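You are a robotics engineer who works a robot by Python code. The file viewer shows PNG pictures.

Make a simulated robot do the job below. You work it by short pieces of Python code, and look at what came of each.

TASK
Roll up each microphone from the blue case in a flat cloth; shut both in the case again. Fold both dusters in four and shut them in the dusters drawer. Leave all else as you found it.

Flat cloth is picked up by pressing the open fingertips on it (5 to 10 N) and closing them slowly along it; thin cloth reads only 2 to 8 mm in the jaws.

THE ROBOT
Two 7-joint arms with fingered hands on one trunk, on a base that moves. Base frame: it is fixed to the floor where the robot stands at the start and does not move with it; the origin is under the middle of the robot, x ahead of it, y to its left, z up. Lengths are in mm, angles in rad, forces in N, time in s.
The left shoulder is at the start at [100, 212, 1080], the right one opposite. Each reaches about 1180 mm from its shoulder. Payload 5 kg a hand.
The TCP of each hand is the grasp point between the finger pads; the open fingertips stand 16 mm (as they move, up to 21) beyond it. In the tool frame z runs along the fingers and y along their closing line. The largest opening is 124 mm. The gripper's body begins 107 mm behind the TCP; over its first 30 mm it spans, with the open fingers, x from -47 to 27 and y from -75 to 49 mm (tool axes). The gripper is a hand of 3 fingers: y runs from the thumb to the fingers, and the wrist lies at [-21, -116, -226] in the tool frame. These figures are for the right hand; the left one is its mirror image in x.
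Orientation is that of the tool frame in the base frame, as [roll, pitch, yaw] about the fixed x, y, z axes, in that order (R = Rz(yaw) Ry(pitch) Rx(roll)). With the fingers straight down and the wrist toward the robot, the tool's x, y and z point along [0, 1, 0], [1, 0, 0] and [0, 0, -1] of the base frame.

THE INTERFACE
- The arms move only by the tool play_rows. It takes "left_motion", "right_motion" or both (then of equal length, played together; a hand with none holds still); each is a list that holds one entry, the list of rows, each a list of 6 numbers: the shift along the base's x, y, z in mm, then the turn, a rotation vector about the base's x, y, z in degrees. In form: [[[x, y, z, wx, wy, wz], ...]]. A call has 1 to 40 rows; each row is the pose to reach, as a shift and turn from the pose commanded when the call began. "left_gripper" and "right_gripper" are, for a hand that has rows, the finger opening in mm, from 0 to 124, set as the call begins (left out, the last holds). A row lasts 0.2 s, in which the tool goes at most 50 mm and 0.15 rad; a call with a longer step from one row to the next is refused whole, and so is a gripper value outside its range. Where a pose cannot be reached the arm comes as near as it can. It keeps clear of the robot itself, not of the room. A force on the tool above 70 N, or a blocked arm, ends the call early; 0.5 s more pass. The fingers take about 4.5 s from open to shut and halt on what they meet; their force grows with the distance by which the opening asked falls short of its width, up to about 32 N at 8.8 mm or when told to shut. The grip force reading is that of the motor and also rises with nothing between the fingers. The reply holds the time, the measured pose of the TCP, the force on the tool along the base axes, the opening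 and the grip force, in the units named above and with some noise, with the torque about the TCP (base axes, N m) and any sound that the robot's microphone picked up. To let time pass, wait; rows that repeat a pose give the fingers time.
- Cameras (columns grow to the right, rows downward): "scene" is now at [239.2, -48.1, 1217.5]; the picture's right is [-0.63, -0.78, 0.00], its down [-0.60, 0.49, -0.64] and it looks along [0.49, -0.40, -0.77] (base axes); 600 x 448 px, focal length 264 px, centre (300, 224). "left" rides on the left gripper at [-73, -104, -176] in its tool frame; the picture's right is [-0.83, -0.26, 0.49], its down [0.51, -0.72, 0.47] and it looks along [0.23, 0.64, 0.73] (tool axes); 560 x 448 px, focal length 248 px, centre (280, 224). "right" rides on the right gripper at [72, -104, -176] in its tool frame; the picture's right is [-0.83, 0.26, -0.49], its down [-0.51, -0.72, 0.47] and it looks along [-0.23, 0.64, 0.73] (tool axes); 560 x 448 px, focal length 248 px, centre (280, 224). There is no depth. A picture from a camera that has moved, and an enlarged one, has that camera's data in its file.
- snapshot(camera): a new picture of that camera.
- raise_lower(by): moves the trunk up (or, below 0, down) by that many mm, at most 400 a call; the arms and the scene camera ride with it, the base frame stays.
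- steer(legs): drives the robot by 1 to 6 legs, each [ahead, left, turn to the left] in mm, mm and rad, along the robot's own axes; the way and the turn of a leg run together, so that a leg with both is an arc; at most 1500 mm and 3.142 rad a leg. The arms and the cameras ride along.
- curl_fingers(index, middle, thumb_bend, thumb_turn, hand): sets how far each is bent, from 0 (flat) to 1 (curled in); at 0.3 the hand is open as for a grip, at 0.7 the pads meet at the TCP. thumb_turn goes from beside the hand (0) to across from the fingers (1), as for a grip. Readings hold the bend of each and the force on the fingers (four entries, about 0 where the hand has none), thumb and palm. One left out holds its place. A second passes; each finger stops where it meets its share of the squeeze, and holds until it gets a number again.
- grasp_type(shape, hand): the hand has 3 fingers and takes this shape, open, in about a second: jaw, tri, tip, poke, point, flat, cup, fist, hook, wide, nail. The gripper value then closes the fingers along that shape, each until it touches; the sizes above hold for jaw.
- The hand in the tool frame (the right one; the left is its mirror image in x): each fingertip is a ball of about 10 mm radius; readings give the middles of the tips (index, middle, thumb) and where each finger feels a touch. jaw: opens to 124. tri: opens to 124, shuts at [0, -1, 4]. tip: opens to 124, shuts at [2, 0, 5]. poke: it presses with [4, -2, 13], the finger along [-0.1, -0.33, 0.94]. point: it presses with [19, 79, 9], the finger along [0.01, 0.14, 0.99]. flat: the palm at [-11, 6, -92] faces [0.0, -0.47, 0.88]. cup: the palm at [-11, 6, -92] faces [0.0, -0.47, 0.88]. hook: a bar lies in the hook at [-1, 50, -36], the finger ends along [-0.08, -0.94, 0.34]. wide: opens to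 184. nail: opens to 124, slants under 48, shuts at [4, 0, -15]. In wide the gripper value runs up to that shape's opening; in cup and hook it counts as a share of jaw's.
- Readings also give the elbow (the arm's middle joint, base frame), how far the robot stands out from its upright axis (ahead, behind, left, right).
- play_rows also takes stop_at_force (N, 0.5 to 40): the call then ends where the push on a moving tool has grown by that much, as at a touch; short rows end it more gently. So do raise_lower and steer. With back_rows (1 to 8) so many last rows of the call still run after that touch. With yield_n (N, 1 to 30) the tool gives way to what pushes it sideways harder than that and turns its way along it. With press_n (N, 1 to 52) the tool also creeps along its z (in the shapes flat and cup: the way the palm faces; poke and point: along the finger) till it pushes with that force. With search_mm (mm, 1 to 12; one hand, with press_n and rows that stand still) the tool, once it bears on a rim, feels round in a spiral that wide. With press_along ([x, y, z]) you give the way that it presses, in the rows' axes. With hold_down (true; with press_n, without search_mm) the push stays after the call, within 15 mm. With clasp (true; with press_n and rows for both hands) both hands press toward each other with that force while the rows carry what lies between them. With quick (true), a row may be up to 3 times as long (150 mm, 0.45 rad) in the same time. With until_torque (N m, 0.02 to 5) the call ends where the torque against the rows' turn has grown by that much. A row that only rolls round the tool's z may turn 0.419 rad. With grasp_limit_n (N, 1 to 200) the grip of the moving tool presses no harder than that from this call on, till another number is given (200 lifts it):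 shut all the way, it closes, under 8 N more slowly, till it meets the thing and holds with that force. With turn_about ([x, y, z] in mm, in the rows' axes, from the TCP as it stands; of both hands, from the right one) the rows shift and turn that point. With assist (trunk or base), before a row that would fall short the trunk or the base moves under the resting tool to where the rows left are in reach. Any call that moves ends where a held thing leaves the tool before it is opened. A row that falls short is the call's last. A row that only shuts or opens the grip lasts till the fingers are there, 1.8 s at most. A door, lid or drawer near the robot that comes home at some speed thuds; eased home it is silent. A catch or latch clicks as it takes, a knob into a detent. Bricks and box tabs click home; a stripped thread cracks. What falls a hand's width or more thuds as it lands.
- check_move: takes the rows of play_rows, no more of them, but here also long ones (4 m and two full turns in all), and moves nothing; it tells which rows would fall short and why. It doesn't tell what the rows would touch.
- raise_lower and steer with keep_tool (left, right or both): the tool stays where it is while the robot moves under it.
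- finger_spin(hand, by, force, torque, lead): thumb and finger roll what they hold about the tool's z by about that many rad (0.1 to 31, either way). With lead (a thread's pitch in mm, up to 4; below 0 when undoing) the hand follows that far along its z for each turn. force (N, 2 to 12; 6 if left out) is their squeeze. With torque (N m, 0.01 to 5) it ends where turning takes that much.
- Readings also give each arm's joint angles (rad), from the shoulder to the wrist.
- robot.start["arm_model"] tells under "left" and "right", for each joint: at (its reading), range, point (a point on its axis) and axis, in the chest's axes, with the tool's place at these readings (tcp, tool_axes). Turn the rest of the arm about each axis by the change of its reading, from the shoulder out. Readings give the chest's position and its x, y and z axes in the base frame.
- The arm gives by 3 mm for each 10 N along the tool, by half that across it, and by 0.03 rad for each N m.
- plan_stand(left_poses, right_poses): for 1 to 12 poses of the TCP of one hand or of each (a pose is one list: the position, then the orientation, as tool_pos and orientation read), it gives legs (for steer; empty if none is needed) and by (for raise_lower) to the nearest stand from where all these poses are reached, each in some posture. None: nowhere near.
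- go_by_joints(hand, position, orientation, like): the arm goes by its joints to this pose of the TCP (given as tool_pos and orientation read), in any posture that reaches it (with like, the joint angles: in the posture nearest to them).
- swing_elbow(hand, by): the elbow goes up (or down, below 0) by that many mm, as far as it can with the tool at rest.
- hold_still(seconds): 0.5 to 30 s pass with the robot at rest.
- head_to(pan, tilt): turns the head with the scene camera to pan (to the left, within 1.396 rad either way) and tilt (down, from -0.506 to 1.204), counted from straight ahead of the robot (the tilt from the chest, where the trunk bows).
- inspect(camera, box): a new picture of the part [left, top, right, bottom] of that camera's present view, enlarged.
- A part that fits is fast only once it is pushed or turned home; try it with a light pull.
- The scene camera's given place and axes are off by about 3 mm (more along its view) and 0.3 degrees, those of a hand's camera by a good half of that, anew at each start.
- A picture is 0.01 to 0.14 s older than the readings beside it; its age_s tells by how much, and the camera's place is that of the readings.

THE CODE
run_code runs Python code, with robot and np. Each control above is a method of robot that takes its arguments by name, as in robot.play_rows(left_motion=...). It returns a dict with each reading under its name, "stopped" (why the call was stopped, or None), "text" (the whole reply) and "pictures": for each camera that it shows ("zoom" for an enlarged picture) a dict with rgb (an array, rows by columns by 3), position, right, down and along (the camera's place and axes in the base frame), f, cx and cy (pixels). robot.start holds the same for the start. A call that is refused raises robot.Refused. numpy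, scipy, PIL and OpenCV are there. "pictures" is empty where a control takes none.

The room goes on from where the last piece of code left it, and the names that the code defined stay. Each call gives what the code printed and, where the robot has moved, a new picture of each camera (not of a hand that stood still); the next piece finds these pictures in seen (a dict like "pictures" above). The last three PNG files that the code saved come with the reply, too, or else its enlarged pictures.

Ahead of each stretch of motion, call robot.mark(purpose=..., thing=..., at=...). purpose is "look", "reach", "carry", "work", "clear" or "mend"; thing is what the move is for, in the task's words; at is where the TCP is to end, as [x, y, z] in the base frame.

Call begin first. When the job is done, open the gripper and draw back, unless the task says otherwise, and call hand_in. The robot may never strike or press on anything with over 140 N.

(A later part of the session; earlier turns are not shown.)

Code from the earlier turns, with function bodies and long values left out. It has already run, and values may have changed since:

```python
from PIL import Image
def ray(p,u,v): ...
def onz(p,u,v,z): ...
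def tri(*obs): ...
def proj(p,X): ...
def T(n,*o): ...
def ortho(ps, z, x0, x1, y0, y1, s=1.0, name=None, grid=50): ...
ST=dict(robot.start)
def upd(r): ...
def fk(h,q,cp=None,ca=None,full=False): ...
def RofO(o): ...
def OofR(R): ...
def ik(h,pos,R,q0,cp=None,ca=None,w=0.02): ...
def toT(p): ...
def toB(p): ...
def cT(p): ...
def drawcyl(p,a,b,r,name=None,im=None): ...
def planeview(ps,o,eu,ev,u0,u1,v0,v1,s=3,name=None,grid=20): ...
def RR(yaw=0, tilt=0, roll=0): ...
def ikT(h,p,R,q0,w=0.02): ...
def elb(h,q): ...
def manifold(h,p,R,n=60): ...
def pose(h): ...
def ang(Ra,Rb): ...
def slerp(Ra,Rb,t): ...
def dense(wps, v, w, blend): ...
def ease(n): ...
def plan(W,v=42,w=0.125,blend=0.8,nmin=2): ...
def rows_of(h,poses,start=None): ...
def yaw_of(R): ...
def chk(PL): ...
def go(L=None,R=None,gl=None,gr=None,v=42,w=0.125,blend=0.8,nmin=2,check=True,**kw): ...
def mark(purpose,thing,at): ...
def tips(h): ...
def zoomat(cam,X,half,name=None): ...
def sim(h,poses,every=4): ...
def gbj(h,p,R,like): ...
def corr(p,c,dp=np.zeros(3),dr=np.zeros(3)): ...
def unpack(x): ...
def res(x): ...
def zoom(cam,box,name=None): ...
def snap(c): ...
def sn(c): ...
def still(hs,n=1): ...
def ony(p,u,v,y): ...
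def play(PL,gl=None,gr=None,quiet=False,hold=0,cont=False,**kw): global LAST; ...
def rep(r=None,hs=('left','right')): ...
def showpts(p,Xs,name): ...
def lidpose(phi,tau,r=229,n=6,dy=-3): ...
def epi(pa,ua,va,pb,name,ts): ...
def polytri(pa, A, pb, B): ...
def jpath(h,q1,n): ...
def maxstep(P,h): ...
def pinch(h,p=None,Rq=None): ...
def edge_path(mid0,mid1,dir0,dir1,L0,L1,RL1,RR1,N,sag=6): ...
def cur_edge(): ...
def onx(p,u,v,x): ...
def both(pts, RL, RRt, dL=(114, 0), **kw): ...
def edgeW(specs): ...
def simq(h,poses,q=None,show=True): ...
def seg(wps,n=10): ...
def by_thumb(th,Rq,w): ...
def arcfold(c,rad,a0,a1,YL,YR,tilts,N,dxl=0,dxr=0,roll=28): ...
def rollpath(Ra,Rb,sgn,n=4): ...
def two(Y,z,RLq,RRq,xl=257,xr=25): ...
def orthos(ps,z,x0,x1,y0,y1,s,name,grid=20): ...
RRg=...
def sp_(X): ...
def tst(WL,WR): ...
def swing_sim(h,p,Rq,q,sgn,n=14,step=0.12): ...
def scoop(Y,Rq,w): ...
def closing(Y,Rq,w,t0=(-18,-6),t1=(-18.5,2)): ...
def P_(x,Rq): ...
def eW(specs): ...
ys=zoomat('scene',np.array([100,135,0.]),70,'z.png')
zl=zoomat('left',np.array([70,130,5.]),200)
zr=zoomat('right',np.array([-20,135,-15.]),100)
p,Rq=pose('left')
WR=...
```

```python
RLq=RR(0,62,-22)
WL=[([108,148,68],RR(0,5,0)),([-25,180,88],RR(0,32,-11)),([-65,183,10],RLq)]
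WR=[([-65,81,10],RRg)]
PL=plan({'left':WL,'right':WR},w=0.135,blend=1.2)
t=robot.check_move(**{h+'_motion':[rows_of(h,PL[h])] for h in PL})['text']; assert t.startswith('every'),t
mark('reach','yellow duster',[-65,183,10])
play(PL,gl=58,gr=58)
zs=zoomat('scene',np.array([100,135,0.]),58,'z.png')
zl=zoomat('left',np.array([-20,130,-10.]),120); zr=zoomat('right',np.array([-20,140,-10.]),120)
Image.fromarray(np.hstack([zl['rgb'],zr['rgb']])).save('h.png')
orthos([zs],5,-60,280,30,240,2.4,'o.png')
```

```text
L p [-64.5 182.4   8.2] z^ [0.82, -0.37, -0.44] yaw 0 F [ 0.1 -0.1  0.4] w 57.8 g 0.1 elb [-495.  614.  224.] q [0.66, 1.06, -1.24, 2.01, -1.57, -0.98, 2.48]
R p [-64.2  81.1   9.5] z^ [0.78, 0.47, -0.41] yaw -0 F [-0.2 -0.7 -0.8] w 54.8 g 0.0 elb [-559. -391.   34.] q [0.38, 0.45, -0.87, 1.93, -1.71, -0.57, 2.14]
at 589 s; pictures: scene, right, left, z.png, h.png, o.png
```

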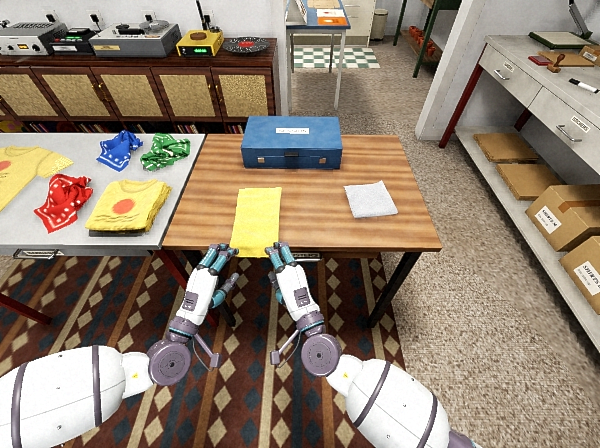

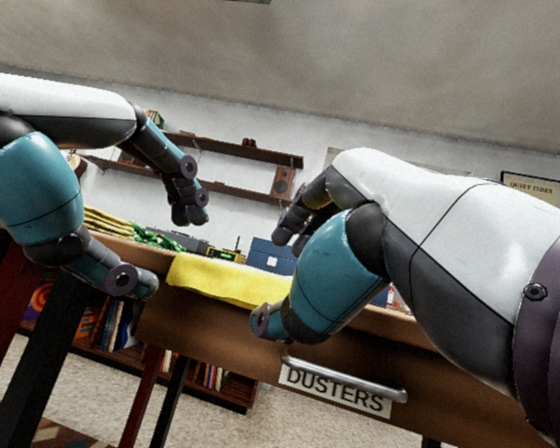

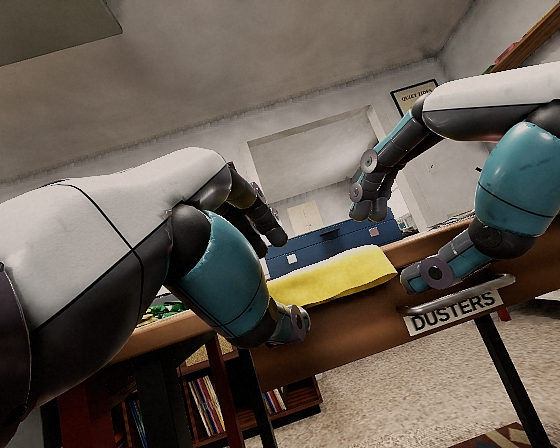

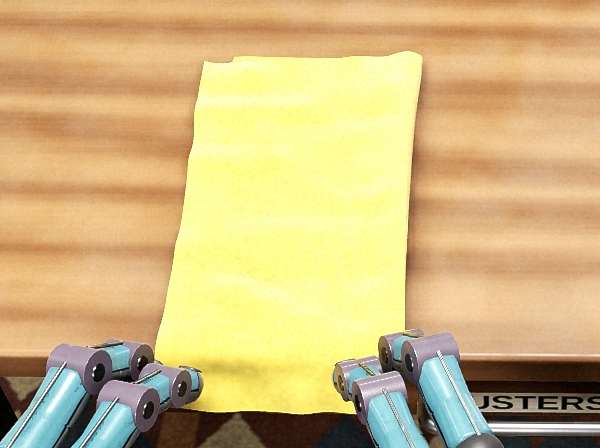

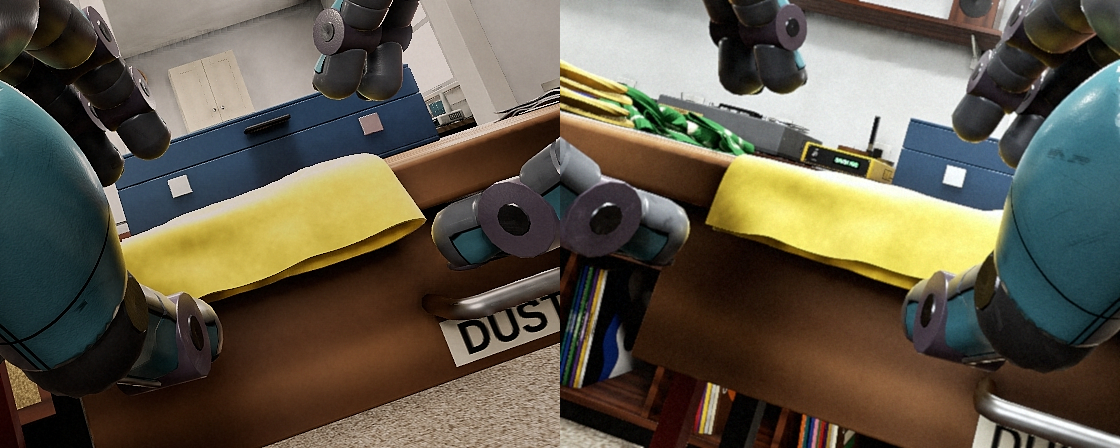

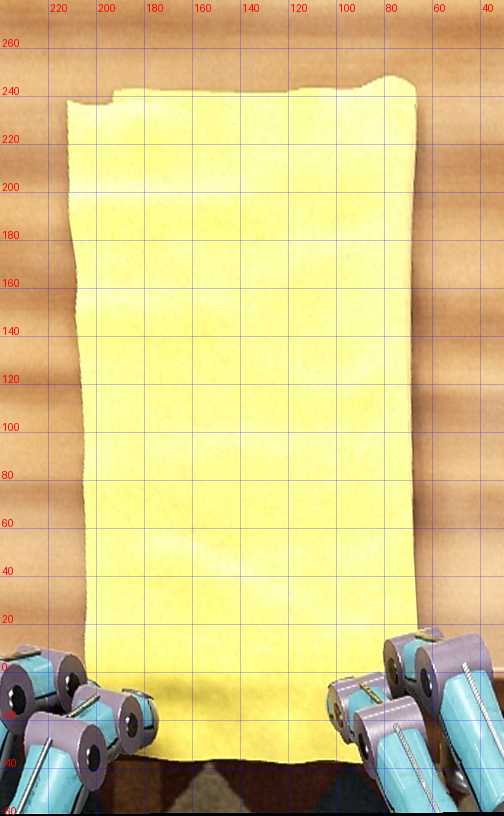

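```python
print([onx(zr,u,v,-15) for u,v in[(148,225),(250,258),(340,285)]],[onx(zl,u,v,-15) for u,v in[(424,221),(350,255),(220,300)]])
SC2=[(-32,-44),(-15,-44),(0,-43),(-1,-38),(-8,-33),(-13,-26),(-16,-16),(-18,-6)]
SL=[(by_thumb([x,185,z_],RLq,58),RLq) for x,z_ in SC2]; SR=[(by_thumb([x,84,z_],RRg,58),RRg) for x,z_ in SC2]
PL=plan({'left':[SL[0]],'right':[SR[0]]},v=22); PL['left']+=SL[1:]; PL['right']+=SR[1:]
t=robot.check_move(**{h+'_motion':[rows_of(h,PL[h])] for h in PL})['text']; assert t.startswith('every'),t
mark('reach','yellow duster',SL[-1][0])
play(PL)
zl=zoomat('left',np.array([-20,130,0.]),120); zr=zoomat('right',np.array([-20,140,0.]),120)
Image.fromarray(np.hstack([zl['rgb'],zr['rgb']])).save('h.png'); zs=zoomat('scene',np.array([100,135,0.]),58,'z.png')
```

```text
[array([-15. , 202.6, -26.6]), array([-15. , 150.5, -28.3]), array([-15. , 107.2, -28.8])] [array([-15. ,  67.4, -28.7]), array([-15. , 104.3, -32.5]), array([-15. , 165.2, -33.3])]
L p [ -2.6 186.6  30.5] z^ [0.82, -0.37, -0.44] yaw -0 F [ 0.1 -0.2  0.2] w 57.8 g 0.0 elb [-470.  609.  223.] q [0.74, 1.03, -1.19, 1.97, -1.5, -0.89, 2.48]
R p [-2.6 82.5 31. ] z^ [0.78, 0.47, -0.42] yaw 0 F [-0.4 -0.3 -1. ] w 57.2 g 0.2 elb [-520. -372.   28.] q [0.46, 0.4, -0.81, 1.89, -1.59, -0.49, 2.07]
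at 592 s; pictures: scene, right, left, h.png, z.png
```

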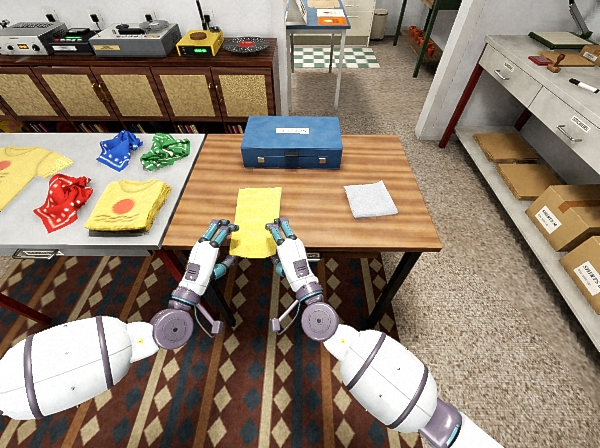

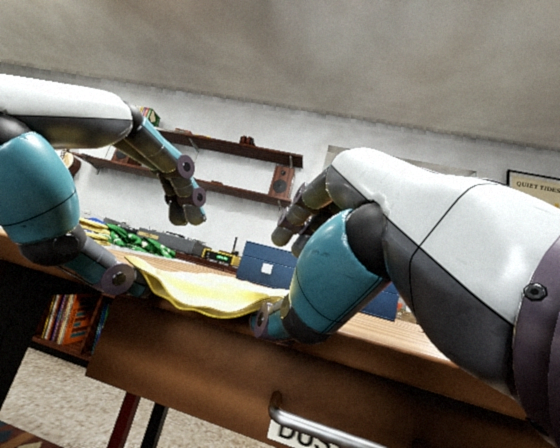

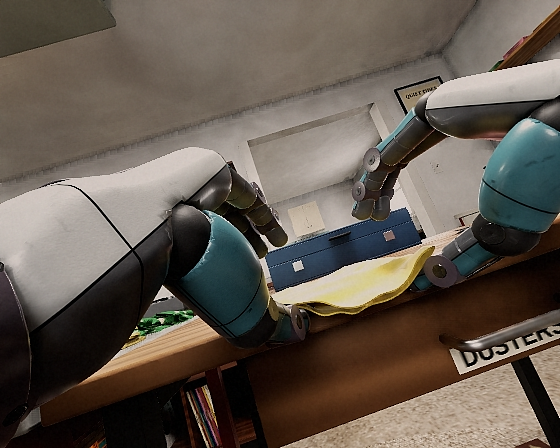

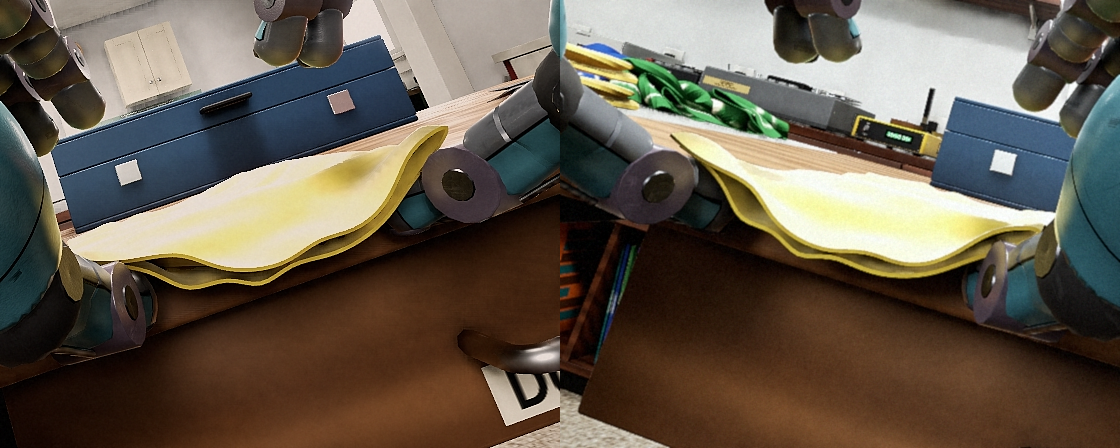

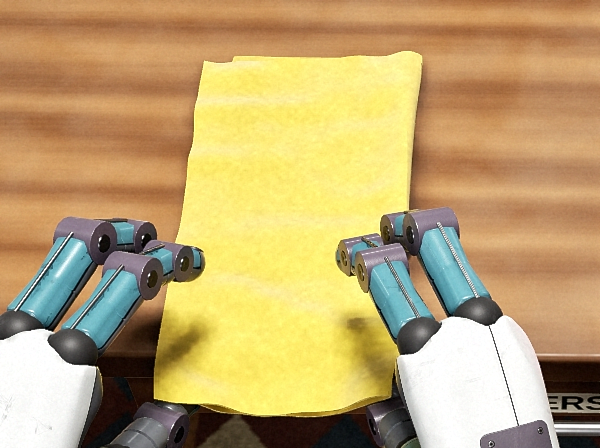

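```python
PL={'left':closing(185,RLq,58),'right':closing(84,RRg,58)}
play(PL,0,0,hold=1,grasp_limit_n=20)
zl=zoomat('left',np.array([-20,130,5.]),120); zr=zoomat('right',np.array([-20,140,5.]),120)
Image.fromarray(np.hstack([zl['rgb'],zr['rgb']])).save('h.png'); zs=zoomat('scene',np.array([100,135,0.]),58)
orthos([zs],7,-60,280,30,240,2.4,'o.png'); print(pinch('left'),pinch('right'))
```

```text
L p [-15.6 186.1  13.6] z^ [0.82, -0.37, -0.44] yaw -0 F [ 0.3 -0.1  0.7] w 0.0 g 20.5 elb [-473.  607.  219.] q [0.74, 1.03, -1.22, 1.95, -1.53, -0.92, 2.5]
R p [-15.4  82.5  13.6] z^ [0.78, 0.47, -0.41] yaw 0 F [ 0.2 -1.   0.9] w 0.0 g 20.3 elb [-526. -376.   29.] q [0.45, 0.41, -0.84, 1.87, -1.66, -0.52, 2.14]
[-11.9 184.4  11.6] [-11.9  84.6  11.7]
at 597 s; pictures: scene, right, left, h.png, o.png
```

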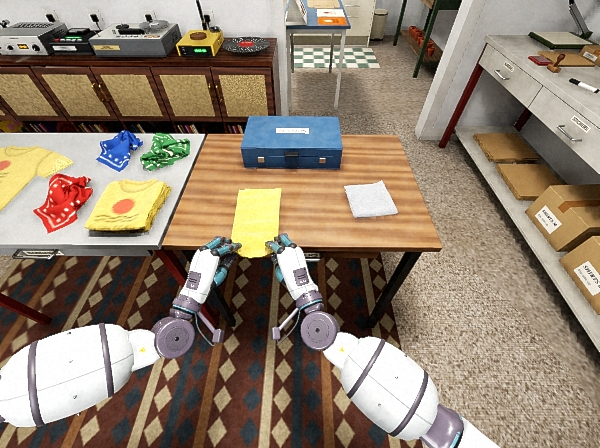

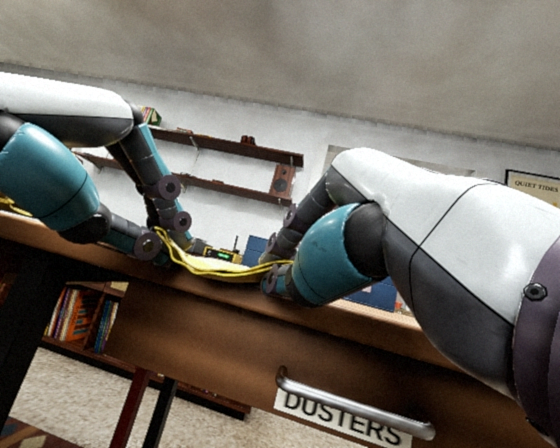

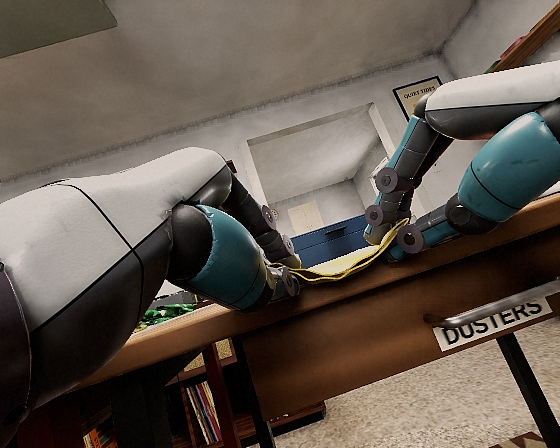

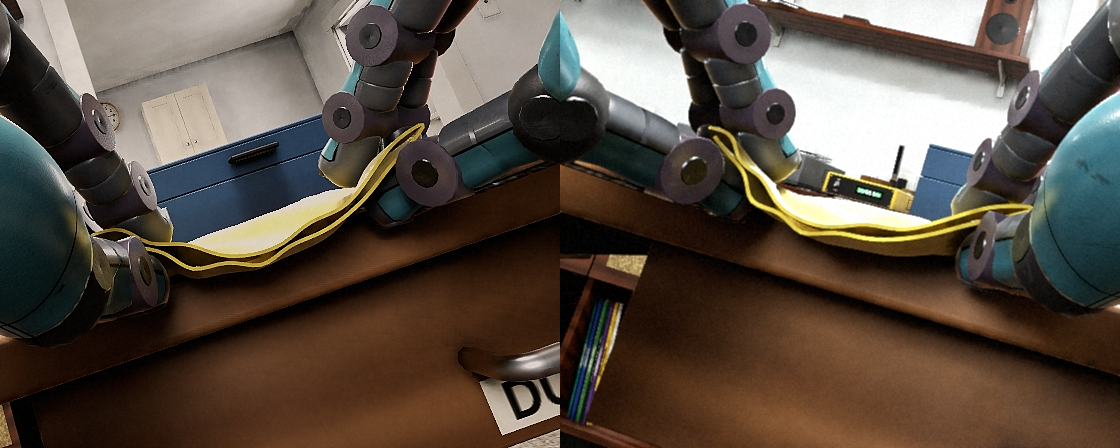

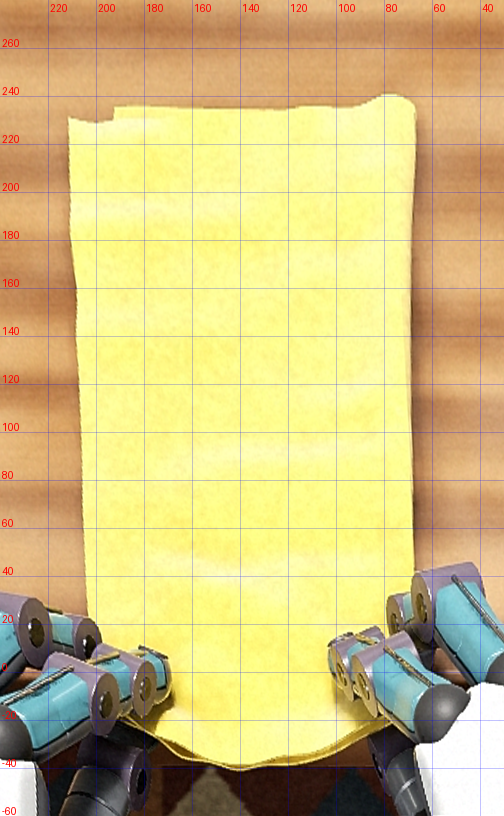

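```python
def arcfold2(c,rad,a0,a1,YL,YR,tilts,N,rolls):
    PL={'left':[],'right':[]}
    for t in ease(N)[0]:
        a=np.radians(a0+(a1-a0)*t); r=np.interp(t,*rad); tl=np.interp(t,*tilts)
        for h,Y,rl in(('left',YL,rolls[0]),('right',YR,rolls[1])):
            PL[h].append(P_([c[0]-r*np.cos(a),Y[0]+(Y[1]-Y[0])*t,c[1]+r*np.sin(a)],RR(0,tl,rl)))
    return PL
PL=arcfold2((98,5),([0,.15,.5,1],[110,106,104,107]),3.4,158,(184.4,186),(84.6,85.5),([0,.5,1],[62,20,-20]),18,(-22,28))
simq('left',PL['left']); simq('right',PL['right'])
t=robot.check_move(**{h+'_motion':[rows_of(h,PL[h])] for h in PL})['text']; assert t.startswith('every'),t
mark('work','yellow duster',PL['left'][-1][0])
play(PL,cont=True)
zs=zoomat('scene',np.array([160,135,10.]),45,'z.png')
za=zoomat('left',np.array([165,135,5.]),120); zb=zoomat('right',np.array([165,135,5.]),120)
orthos([zs,za,zb],7,60,280,30,240,2.5,'o.png')
```

```text
left [199. 188.  49.] [1.69, 0.75, -1.53, 1.36, 1.47, -0.93, 0.78] [-213.  515.  370.] margin 0.34 err 0.000
right [199.  83.  49.] [1.33, 0.3, -0.92, 1.32, 0.91, -1.24, 0.98] [-186. -320.  210.] margin 0.42 err 0.000
L p [198.2 188.   49.1] z^ [-0.31, -0.38, -0.87] yaw -0 F [-0.2  0.5  0.5] w 0.0 g 20.5 elb [-213.  516.  372.] q [1.69, 0.75, -1.54, 1.36, 1.47, -0.92, 0.78]
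R p [197.9  84.   49. ] z^ [-0.3, 0.46, -0.83] yaw 0 F [-0.4  0.3 -0.1] w 0.0 g 19.9 elb [-191. -309.  199.] q [1.3, 0.27, -0.86, 1.32, 0.87, -1.27, 0.95]
at 604 s; pictures: scene, right, left, z.png, o.png
```

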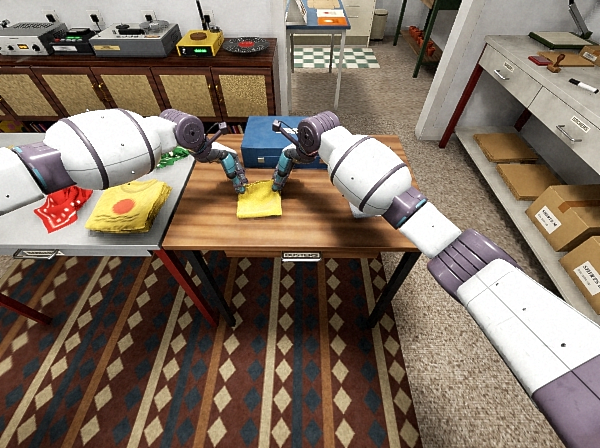

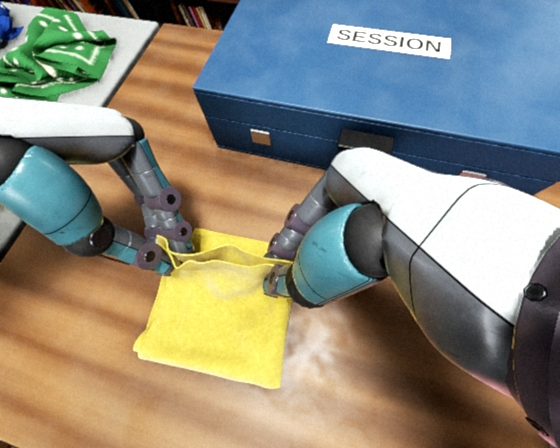

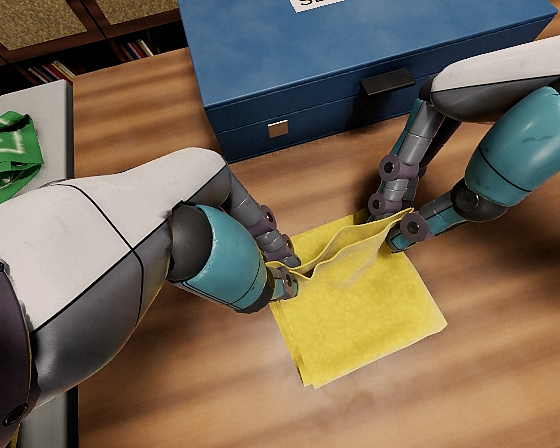

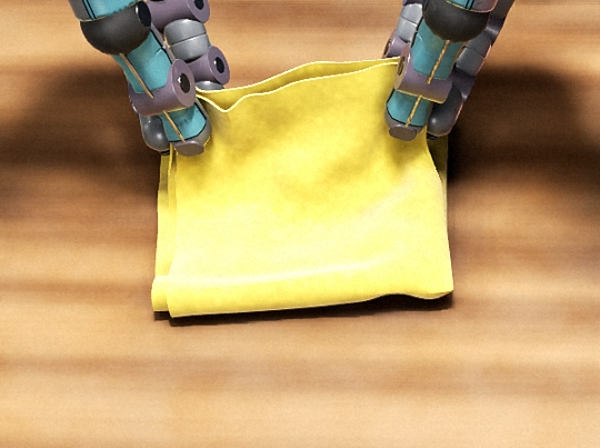

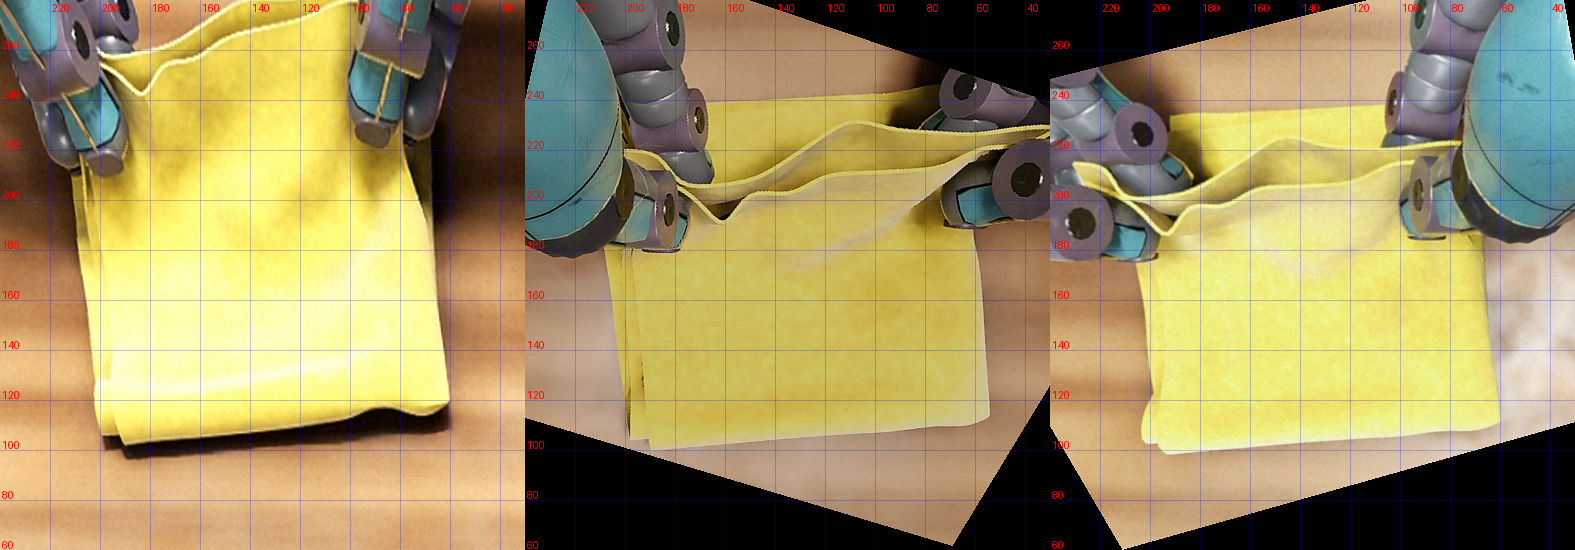

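```python
RL1=RR(0,-18,-22); RR1=RR(0,-18,28)
eL=np.array([205,188.5,31]); eR=np.array([207,84,28.])
mark('work','yellow duster',eL)
go(L=[(eL,RL1)],R=[(eR,RR1)],v=12,nmin=3)
mark('clear','yellow duster',eL+[46,0,42])
prof=[(2,.5),(5,1),(8,1.5),(11,2),(16,2),(24,2),(33,3),(40,10),(43,26),(43,44)]
PL={'left':[(eL+np.array([d,0,dz]),RL1) for d,dz in prof],'right':[(eR+np.array([d,0,dz]),RR1) for d,dz in prof]}
print('finger back X',(eR+[43,0,44]+RR1@np.array([0,72,-70])).round())
play(PL,26,26,cont=True)
zs=zoomat('scene',np.array([170,135,10.]),45,'z.png')
za=zoomat('left',np.array([175,135,5.]),120); zb=zoomat('right',np.array([175,135,5.]),120)
orthos([zs,za,zb],9,60,280,30,240,2.5,'o.png')
```

```text
L p [205.3 188.   30.7] z^ [-0.29, -0.37, -0.88] yaw -0 F [0.1 0.4 0.6] w 0.0 g 19.9 elb [-212.  512.  366.] q [1.68, 0.74, -1.56, 1.35, 1.45, -0.87, 0.77]
R p [207.6  84.1  27.4] z^ [-0.28, 0.47, -0.84] yaw 0 F [ 0.1  0.1 -0.2] w 0.0 g 20.1 elb [-193. -308.  195.] q [1.29, 0.27, -0.88, 1.28, 0.86, -1.2, 0.93]
finger back X [338.  51. 109.]
L p [247.8 188.9  74.8] z^ [-0.29, -0.38, -0.88] yaw 0 F [-0.   0.4  0.3] w 26.6 g 0.2 elb [-190.  489.  381.] q [1.73, 0.68, -1.52, 1.23, 1.52, -0.94, 0.7]
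R p [249.7  83.3  70.6] z^ [-0.27, 0.47, -0.84] yaw -1 F [-2.9  0.2 -1.3] w 26.7 g 0.1 elb [-167. -286.  227.] q [1.37, 0.22, -0.86, 1.17, 0.88, -1.23, 0.89]
at 607 s; pictures: scene, right, left, z.png, o.png
```

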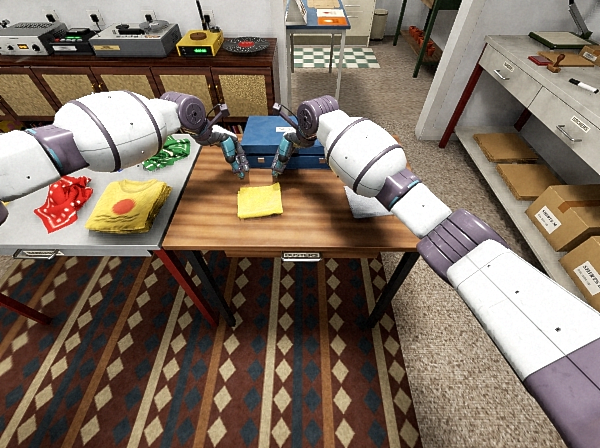

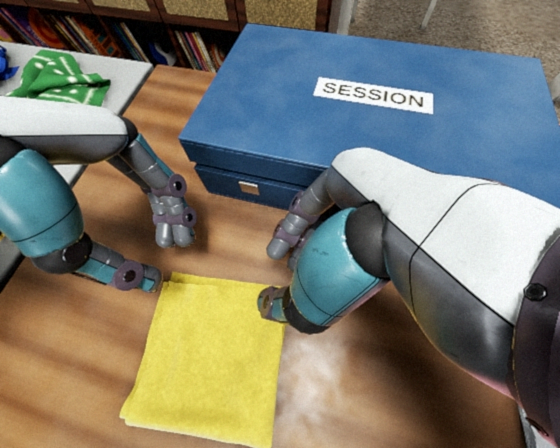

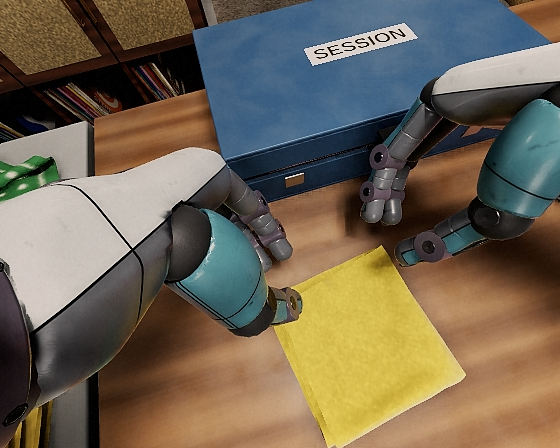

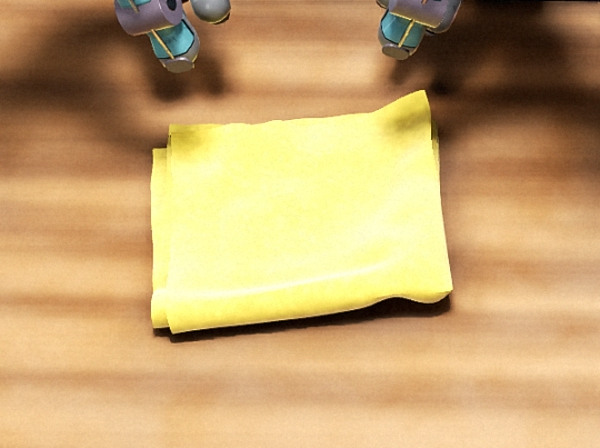

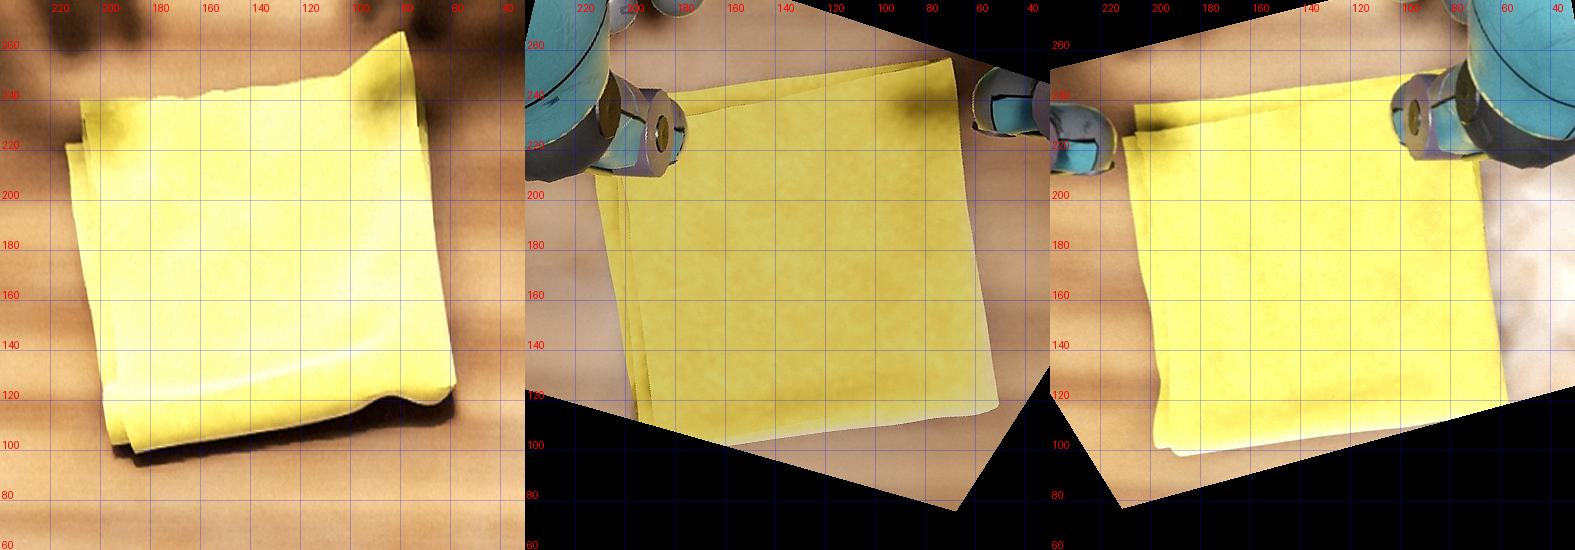

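```python
zh=zoom('scene',[272,240,332,272],'z.png')
Image.fromarray(zl['rgb']).save('l.png')
print(zl['position'],zh['position'])
zc=zoomat('left',np.array([335,40,80.]),60,'c.png')
```

```text
[-230.2  186.7    9.1] [-432.4    2.4  627.3]
at 607 s; pictures: z.png, l.png, c.png
```

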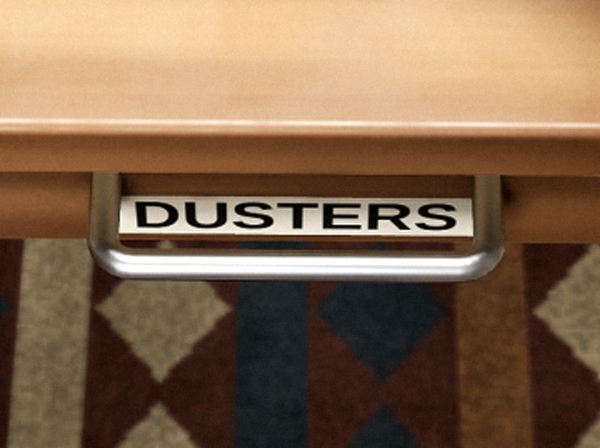

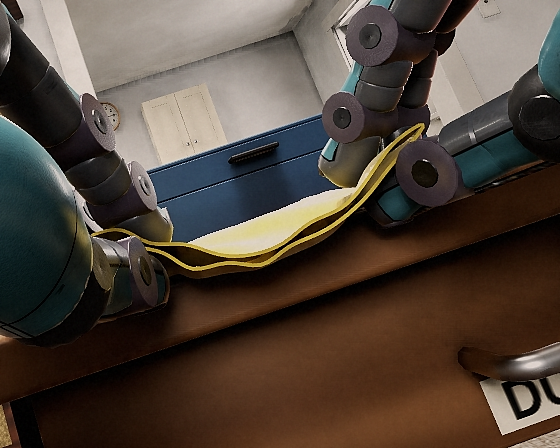

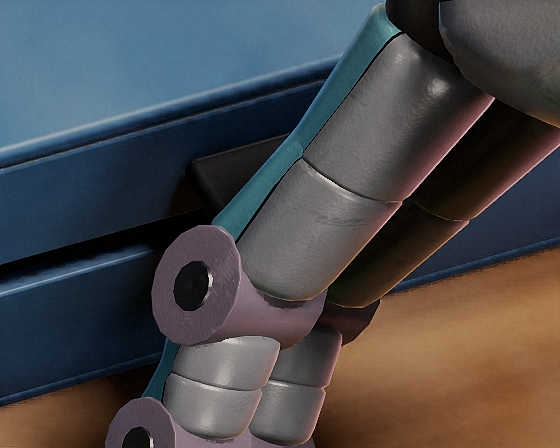

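```python
print('bar',polytri(zl,[(545,364),(556,363)],zh,[(110,264),(480,267)]), 'post',tri((zl,466,357),(zh,106,178)))
p,Rq=pose('right')
mark('mend','blue case lid',p+[-30,0,-10])
play({'right':[(p+np.array(d,float),Rq) for d in[(-1,0,-2),(-2,0,-5),(-3.5,0,-8),(-5,0,-11),(-8,0,-13),(-15,0,-13),(-24,0,-10),(-30,0,-6)]]})
zc=zoomat('left',np.array([345,60,65.]),90,'c.png'); zoomat('scene',np.array([345,35,50.]),60,'z.png');
```

```text
bar [[  3.9  46.4 -75.3   0.5]
 [  4.2  42.3 -76.1   0. ]] post (array([ 34.9,  58.8, -73.6]), array([0.5, 0.5]))
heard: thud
R p [220.   83.5  65.9] z^ [-0.27, 0.47, -0.84] yaw -0 F [-0.   0.2 -0.3] w 28.1 g 0.1 elb [-183. -304.  210.] q [1.32, 0.26, -0.86, 1.29, 0.85, -1.25, 0.94]
at 610 s; pictures: scene, right, c.png, z.png
```

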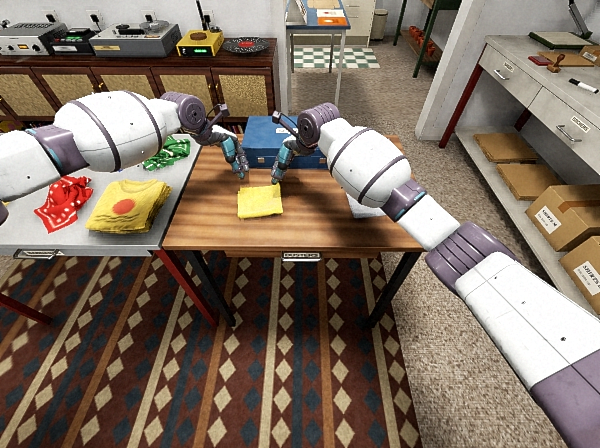

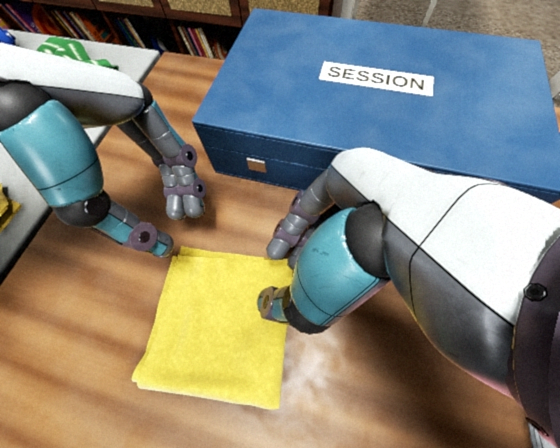

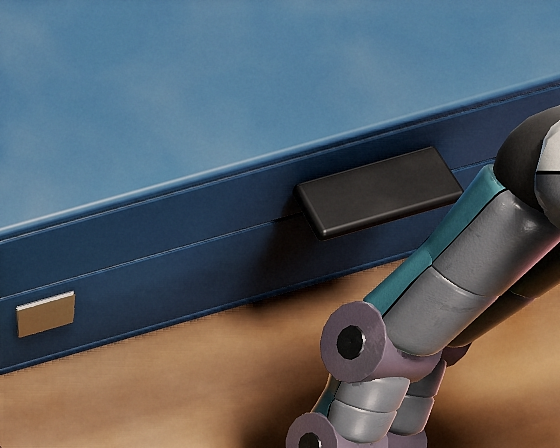

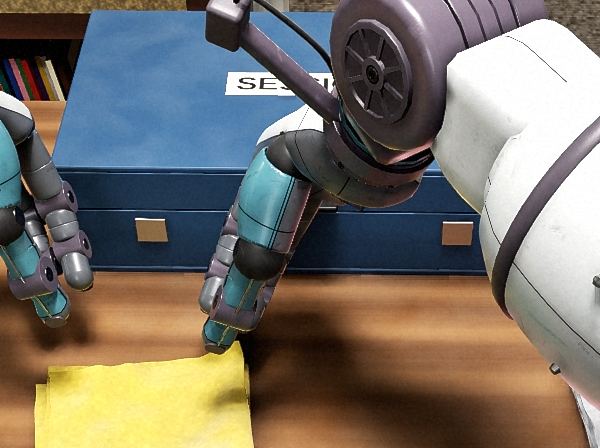

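```python
print(onz(zh,105,250,-75),onz(zh,490,253,-75),onz(zh,300,252,-75),onz(zh,300,280,-75))
for rl in (10,22,32):
    Rh=RR(0,92,rl)
    W=[([110,40,105],RR(0,10,26)),([-55,-5,60],RR(0,55,rl)),(np.array([3,0,-74.])-62*Rh[:,2],Rh),([3,0,-74],Rh),([-130,0,-74],Rh),([-270,0,-74],Rh)]
    print(rl); sim('right',seg([pose('right')]+W),10); simq('right',seg([pose('right')]+W))
    print(robot.check_move(right_motion=[rows_of('right',seg([pose('right')]+W,6))])['text'].split('right fingertips')[0][:300])
```

```text
[  8.7  57.7 -75. ] [  8.  -62.1 -75. ] [  8.1  -3.  -75. ] [ -2.  -3. -75.]
10
0 [209.   79.1  69.8] [1.3, 0.29, -0.86, 1.37, 0.81, -1.24, 0.97] [-192. -319.  202.] 0.0
10 [ 93.5  35.5 100.5] [1.01, 0.54, -0.87, 1.99, 0.25, -1.1, 1.18] [-309. -428.  139.] 0.0
20 [-55.3  -5.6  46.4] [0.49, 0.6, -0.99, 2.12, -1.28, -0.95, 1.66] [-517. -453.   68.] 0.0
30 [-51.9  -9.7 -75.9] [0.61, 0.44, -1.21, 1.38, -2.12, -1.43, 2.4] [-468. -382.   42.] 0.0
40 [-10.3   0.  -74. ] [0.66, 0.4, -1.2, 1.32, -2.1, -1.4, 2.43] [-442. -363.   42.] 0.0
50 [-144.    0.  -74.] [0.5, 0.48, -1.25, 1.5, -2.17, -1.48, 2.31] [-517. -399.   40.] 0.0
59 [-270.    0.  -74.] [0.35, 0.52, -1.31, 1.59, -2.28, -1.58, 2.22] [-582. -417.   46.] 0.0
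right [-270.    0.  -74.] [0.35, 0.52, -1.31, 1.59, -2.28, -1.58, 2.22] [-582. -417.   46.] margin 0.32 err 0.000
every row is in reach

22
0 [209.   79.1  69.8] [1.3, 0.29, -0.86, 1.37, 0.81, -1.24, 0.97] [-192. -319.  202.] 0.0
10 [ 93.5  35.5 100.5] [1.0, 0.54, -0.86, 1.99, 0.27, -1.07, 1.18] [-312. -431.  139.] 0.0
20 [-54.9  -6.8  46.4] [0.3, 0.55, -0.72, 2.1, -1.39, -0.55, 1.85] [-587. -437.   56.] 0.0
30 [-48.7 -20.9 -75.8] [0.55, 0.48, -1.06, 1.38, -2.34, -1.27, 2.68] [-490. -402.   46.] 0.0
40 [-10.3   0.  -74. ] [0.61, 0.42, -1.06, 1.31, -2.33, -1.25, 2.7] [-463. -377.   41.] 0.0
50 [-144.    0.  -74.] [0.42, 0.51, -1.09, 1.51, -2.38, -1.31, 2.57] [-546. -414.   45.] 0.0
59 [-270.    0.  -74.] [0.26, 0.56, -1.14, 1.61, -2.46, -1.4, 2.47] [-614. -436.   58.] 0.0
right [-270.    0.  -74.] [0.26, 0.56, -1.14, 1.61, -2.46, -1.4, 2.47] [-614. -436.   58.] margin 0.29 err 0.000
every row is in reach

32
0 [209.   79.1  69.8] [1.3, 0.29, -0.86, 1.37, 0.81, -1.24, 0.97] [-192. -319.  202.] 0.0
10 [ 93.5  35.5 100.5] [1.0, 0.55, -0.86, 1.99, 0.28, -1.05, 1.17] [-314. -433.  139.] 0.0
20 [-54.5  -7.8  46.4] [0.1, 0.23, -0.31, 2.07, -0.88, 0.07, 1.28] [-680. -307.   22.] 0.0
30 [-44.3 -29.6 -75.7] [0.24, -0.12, 0.07, 1.36, -0.62, 1.21, 0.58] [-615. -154.    3.] 0.0
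40 [-10.3   0.  -74. ] [0.31, -0.15, 0.06, 1.29, -0.63, 1.19, 0.56] [-582. -140.    3.] 0.0
50 [-144.    0.  -74.] [0.04, -0.16, 0.04, 1.5, -0.63, 1.25, 0.54] [-704. -134.   24.] 0.0
59 [-270.    0.  -74.] [-0.18, -0.17, 0.03, 1.61, -0.62, 1.35, 0.5] [-803. -130.   66.] 0.0
right [-270.    0.  -74.] [-0.18, -0.17, 0.03, 1.61, -0.62, 1.35, 0.5] [-803. -130.   66.] margin 0.23 err 0.000
every row is in reach
at 610 s; pictures: scene
```

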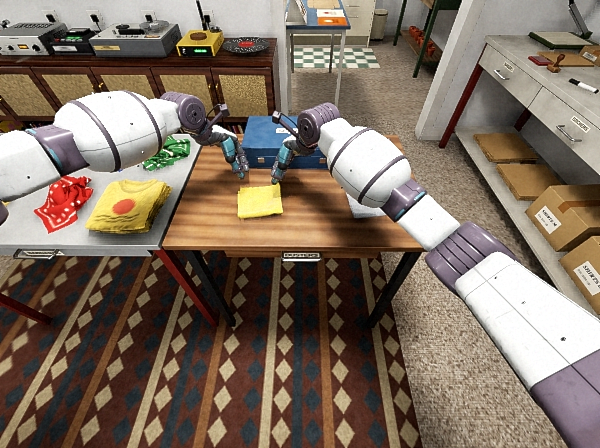

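```python
Rh=RR(0,92,12); Ph=np.array([3,-2,-74.])
W=[([110,40,105],RR(0,10,24)),([-55,-5,60],RR(0,52,14)),(Ph-62*Rh[:,2],Rh)]
mark('reach','dusters drawer',Ph)
go(R=W,gr=28,w=0.135,blend=1.2)
zr=zoomat('right',Ph,130,'r.png'); zh2=zoom('scene',[272,240,332,285],'z.png')
```

```text
R p [-57.8 -15.  -75.8] z^ [0.98, 0.21, 0.03] yaw -176 F [-0.5 -1.1 -1. ] w 29.6 g 0.1 elb [-484. -388.   40.] q [0.57, 0.45, -1.15, 1.4, -2.18, -1.38, 2.46]
at 614 s; pictures: scene, right, r.png, z.png
```

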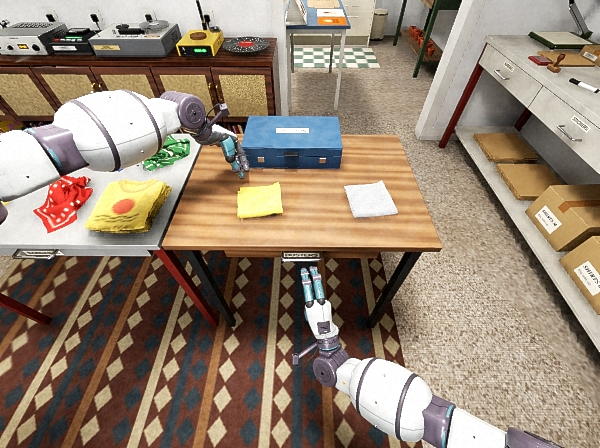

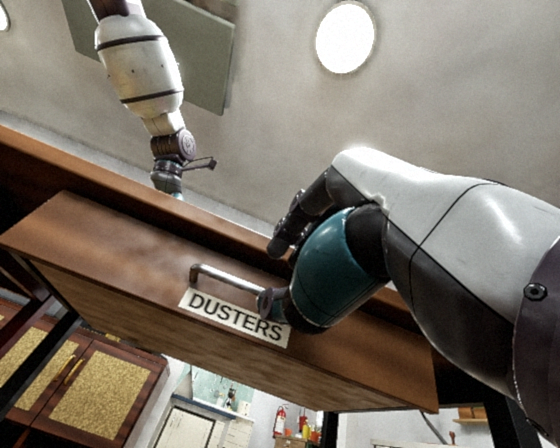

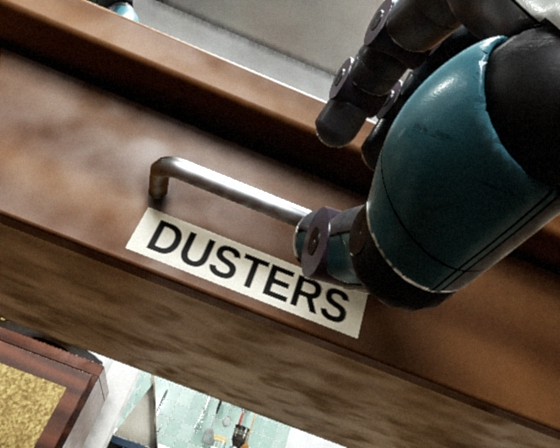

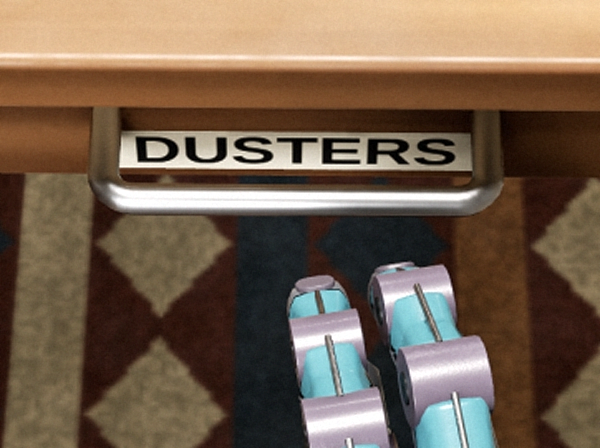

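```python
print(polytri(zr,[(190,173),(240,192),(298,215)],zh2,[(100,198),(490,201)]))
print('table lower edge',polytri(zr,[(100,62),(250,138)],zh2,[(0,105),(600,111)]))
print('front bottom',polytri(zr,[(100,256),(250,318)],zh2,[(0,173),(600,178)]))
print('post',tri((zr,158,196),(zh2,106,112)))
print(np.round(tips('right'),1), [proj(zh2,t) for t in tips('right')],[proj(zr,t) for t in tips('right')])
```

```text
[[ -0.5  46.7 -68.5   0.8]
 [ -0.9  21.7 -68.1   0.3]
 [ -1.1  -8.8 -68.    0.2]]
table lower edge [[  2.3 100.4 -29.8  29.4]
 [  8.9  28.8 -32.    0.5]]
front bottom [[  33.6   71.  -108.1    1.1]
 [  34.1   -7.7 -109.7    1.5]]
post (array([ 32.7,  59.2, -70.9]), array([1., 1.]))
[[ -55.6   -5.3  -52. ]
 [ -50.6  -30.   -51.8]
 [ -53.8  -14.3 -100.8]] [array([308.1, 331.6]), array([393. , 316.2]), array([336.5, 405.8])] [array([333. , 129.6]), array([381. , 156.5]), array([319.8, 242.2])]
at 614 s; pictures: none, as the robot has not moved
```

```python
Rh=RR(0,102,6); Ph=np.array([-2,-2,-71.5])
print(robot.check_move(right_motion=[rows_of('right',seg([pose('right'),(Ph,Rh),(Ph+[-270,0,3],Rh)],8))])['text'].split('right fingertips')[0][:300])
go(R=[(Ph+[-22,0,-1],Rh)],gr=22,v=20)
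go(R=[(Ph,Rh)],v=5,stop_at_force=4)
zr=zoomat('right',Ph,100,'r.png'); zh2=zoom('scene',[272,240,332,285],'z.png'); print(np.round(tips('right'),1))
```

```text
every row is in reach

R p [-24.1  -2.2 -72.7] z^ [0.97, 0.11, 0.2] yaw 180 F [-0.7 -1.  -1.6] w 21.1 g 0.0 elb [-449. -323.   26.] q [0.64, 0.31, -1.13, 1.17, -2.26, -1.56, 2.46]
R p [ -1.6  -1.9 -71.6] z^ [0.97, 0.11, 0.21] yaw 180 F [-0.7 -0.8 -1.6] w 21.1 g 0.0 elb [-433. -313.   28.] q [0.67, 0.29, -1.12, 1.12, -2.25, -1.56, 2.49]
[[ -2.2   8.1 -50.7]
 [  0.5 -17.3 -49.2]
 [  7.   -1.8 -92.6]]
at 617 s; pictures: scene, right, r.png, z.png
```

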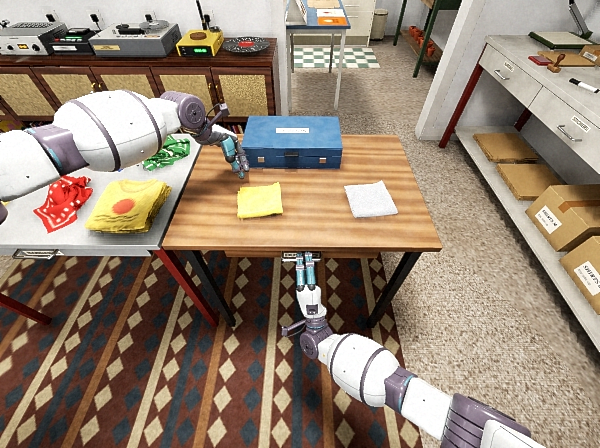

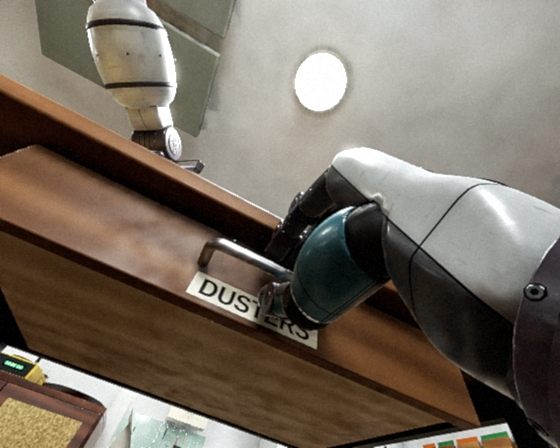

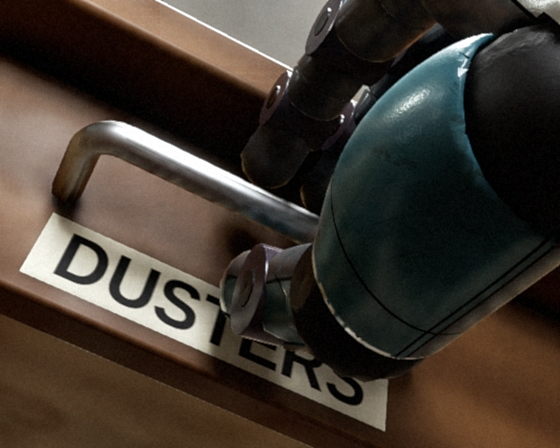

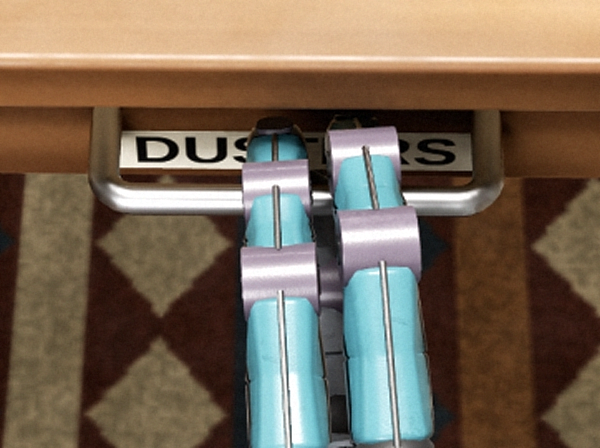

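```python
p,Rq=pose('right')
play({'right':[(p+np.array([1.5,0,2.5])*min(1,(i+1)/3),Rq) for i in range(6)]},gr=0,grasp_limit_n=28)
zr=zoomat('right',Ph,100,'r.png'); print(np.round(tips('right'),1),ST.get('right_touch'))
```

```text
STOPPED: stopped in row 6 (right hand): the held thing left the tool; the commanded pose is now the measured one
R p [  1.1  -1.5 -70.8] z^ [0.97, 0.11, 0.21] yaw 180 F [ 2.1 -1.2 -1.3] w 0.0 g 28.0 elb [-432. -313.   29.] q [0.67, 0.29, -1.12, 1.12, -2.25, -1.56, 2.49]
[[  2.3   7.8 -66.2]
 [  4.2 -16.4 -68.5]
 [  4.1  -1.9 -76.9]] [None, [-14.3, 65.6, -44.7], None]
at 619 s; pictures: scene, right, r.png
```

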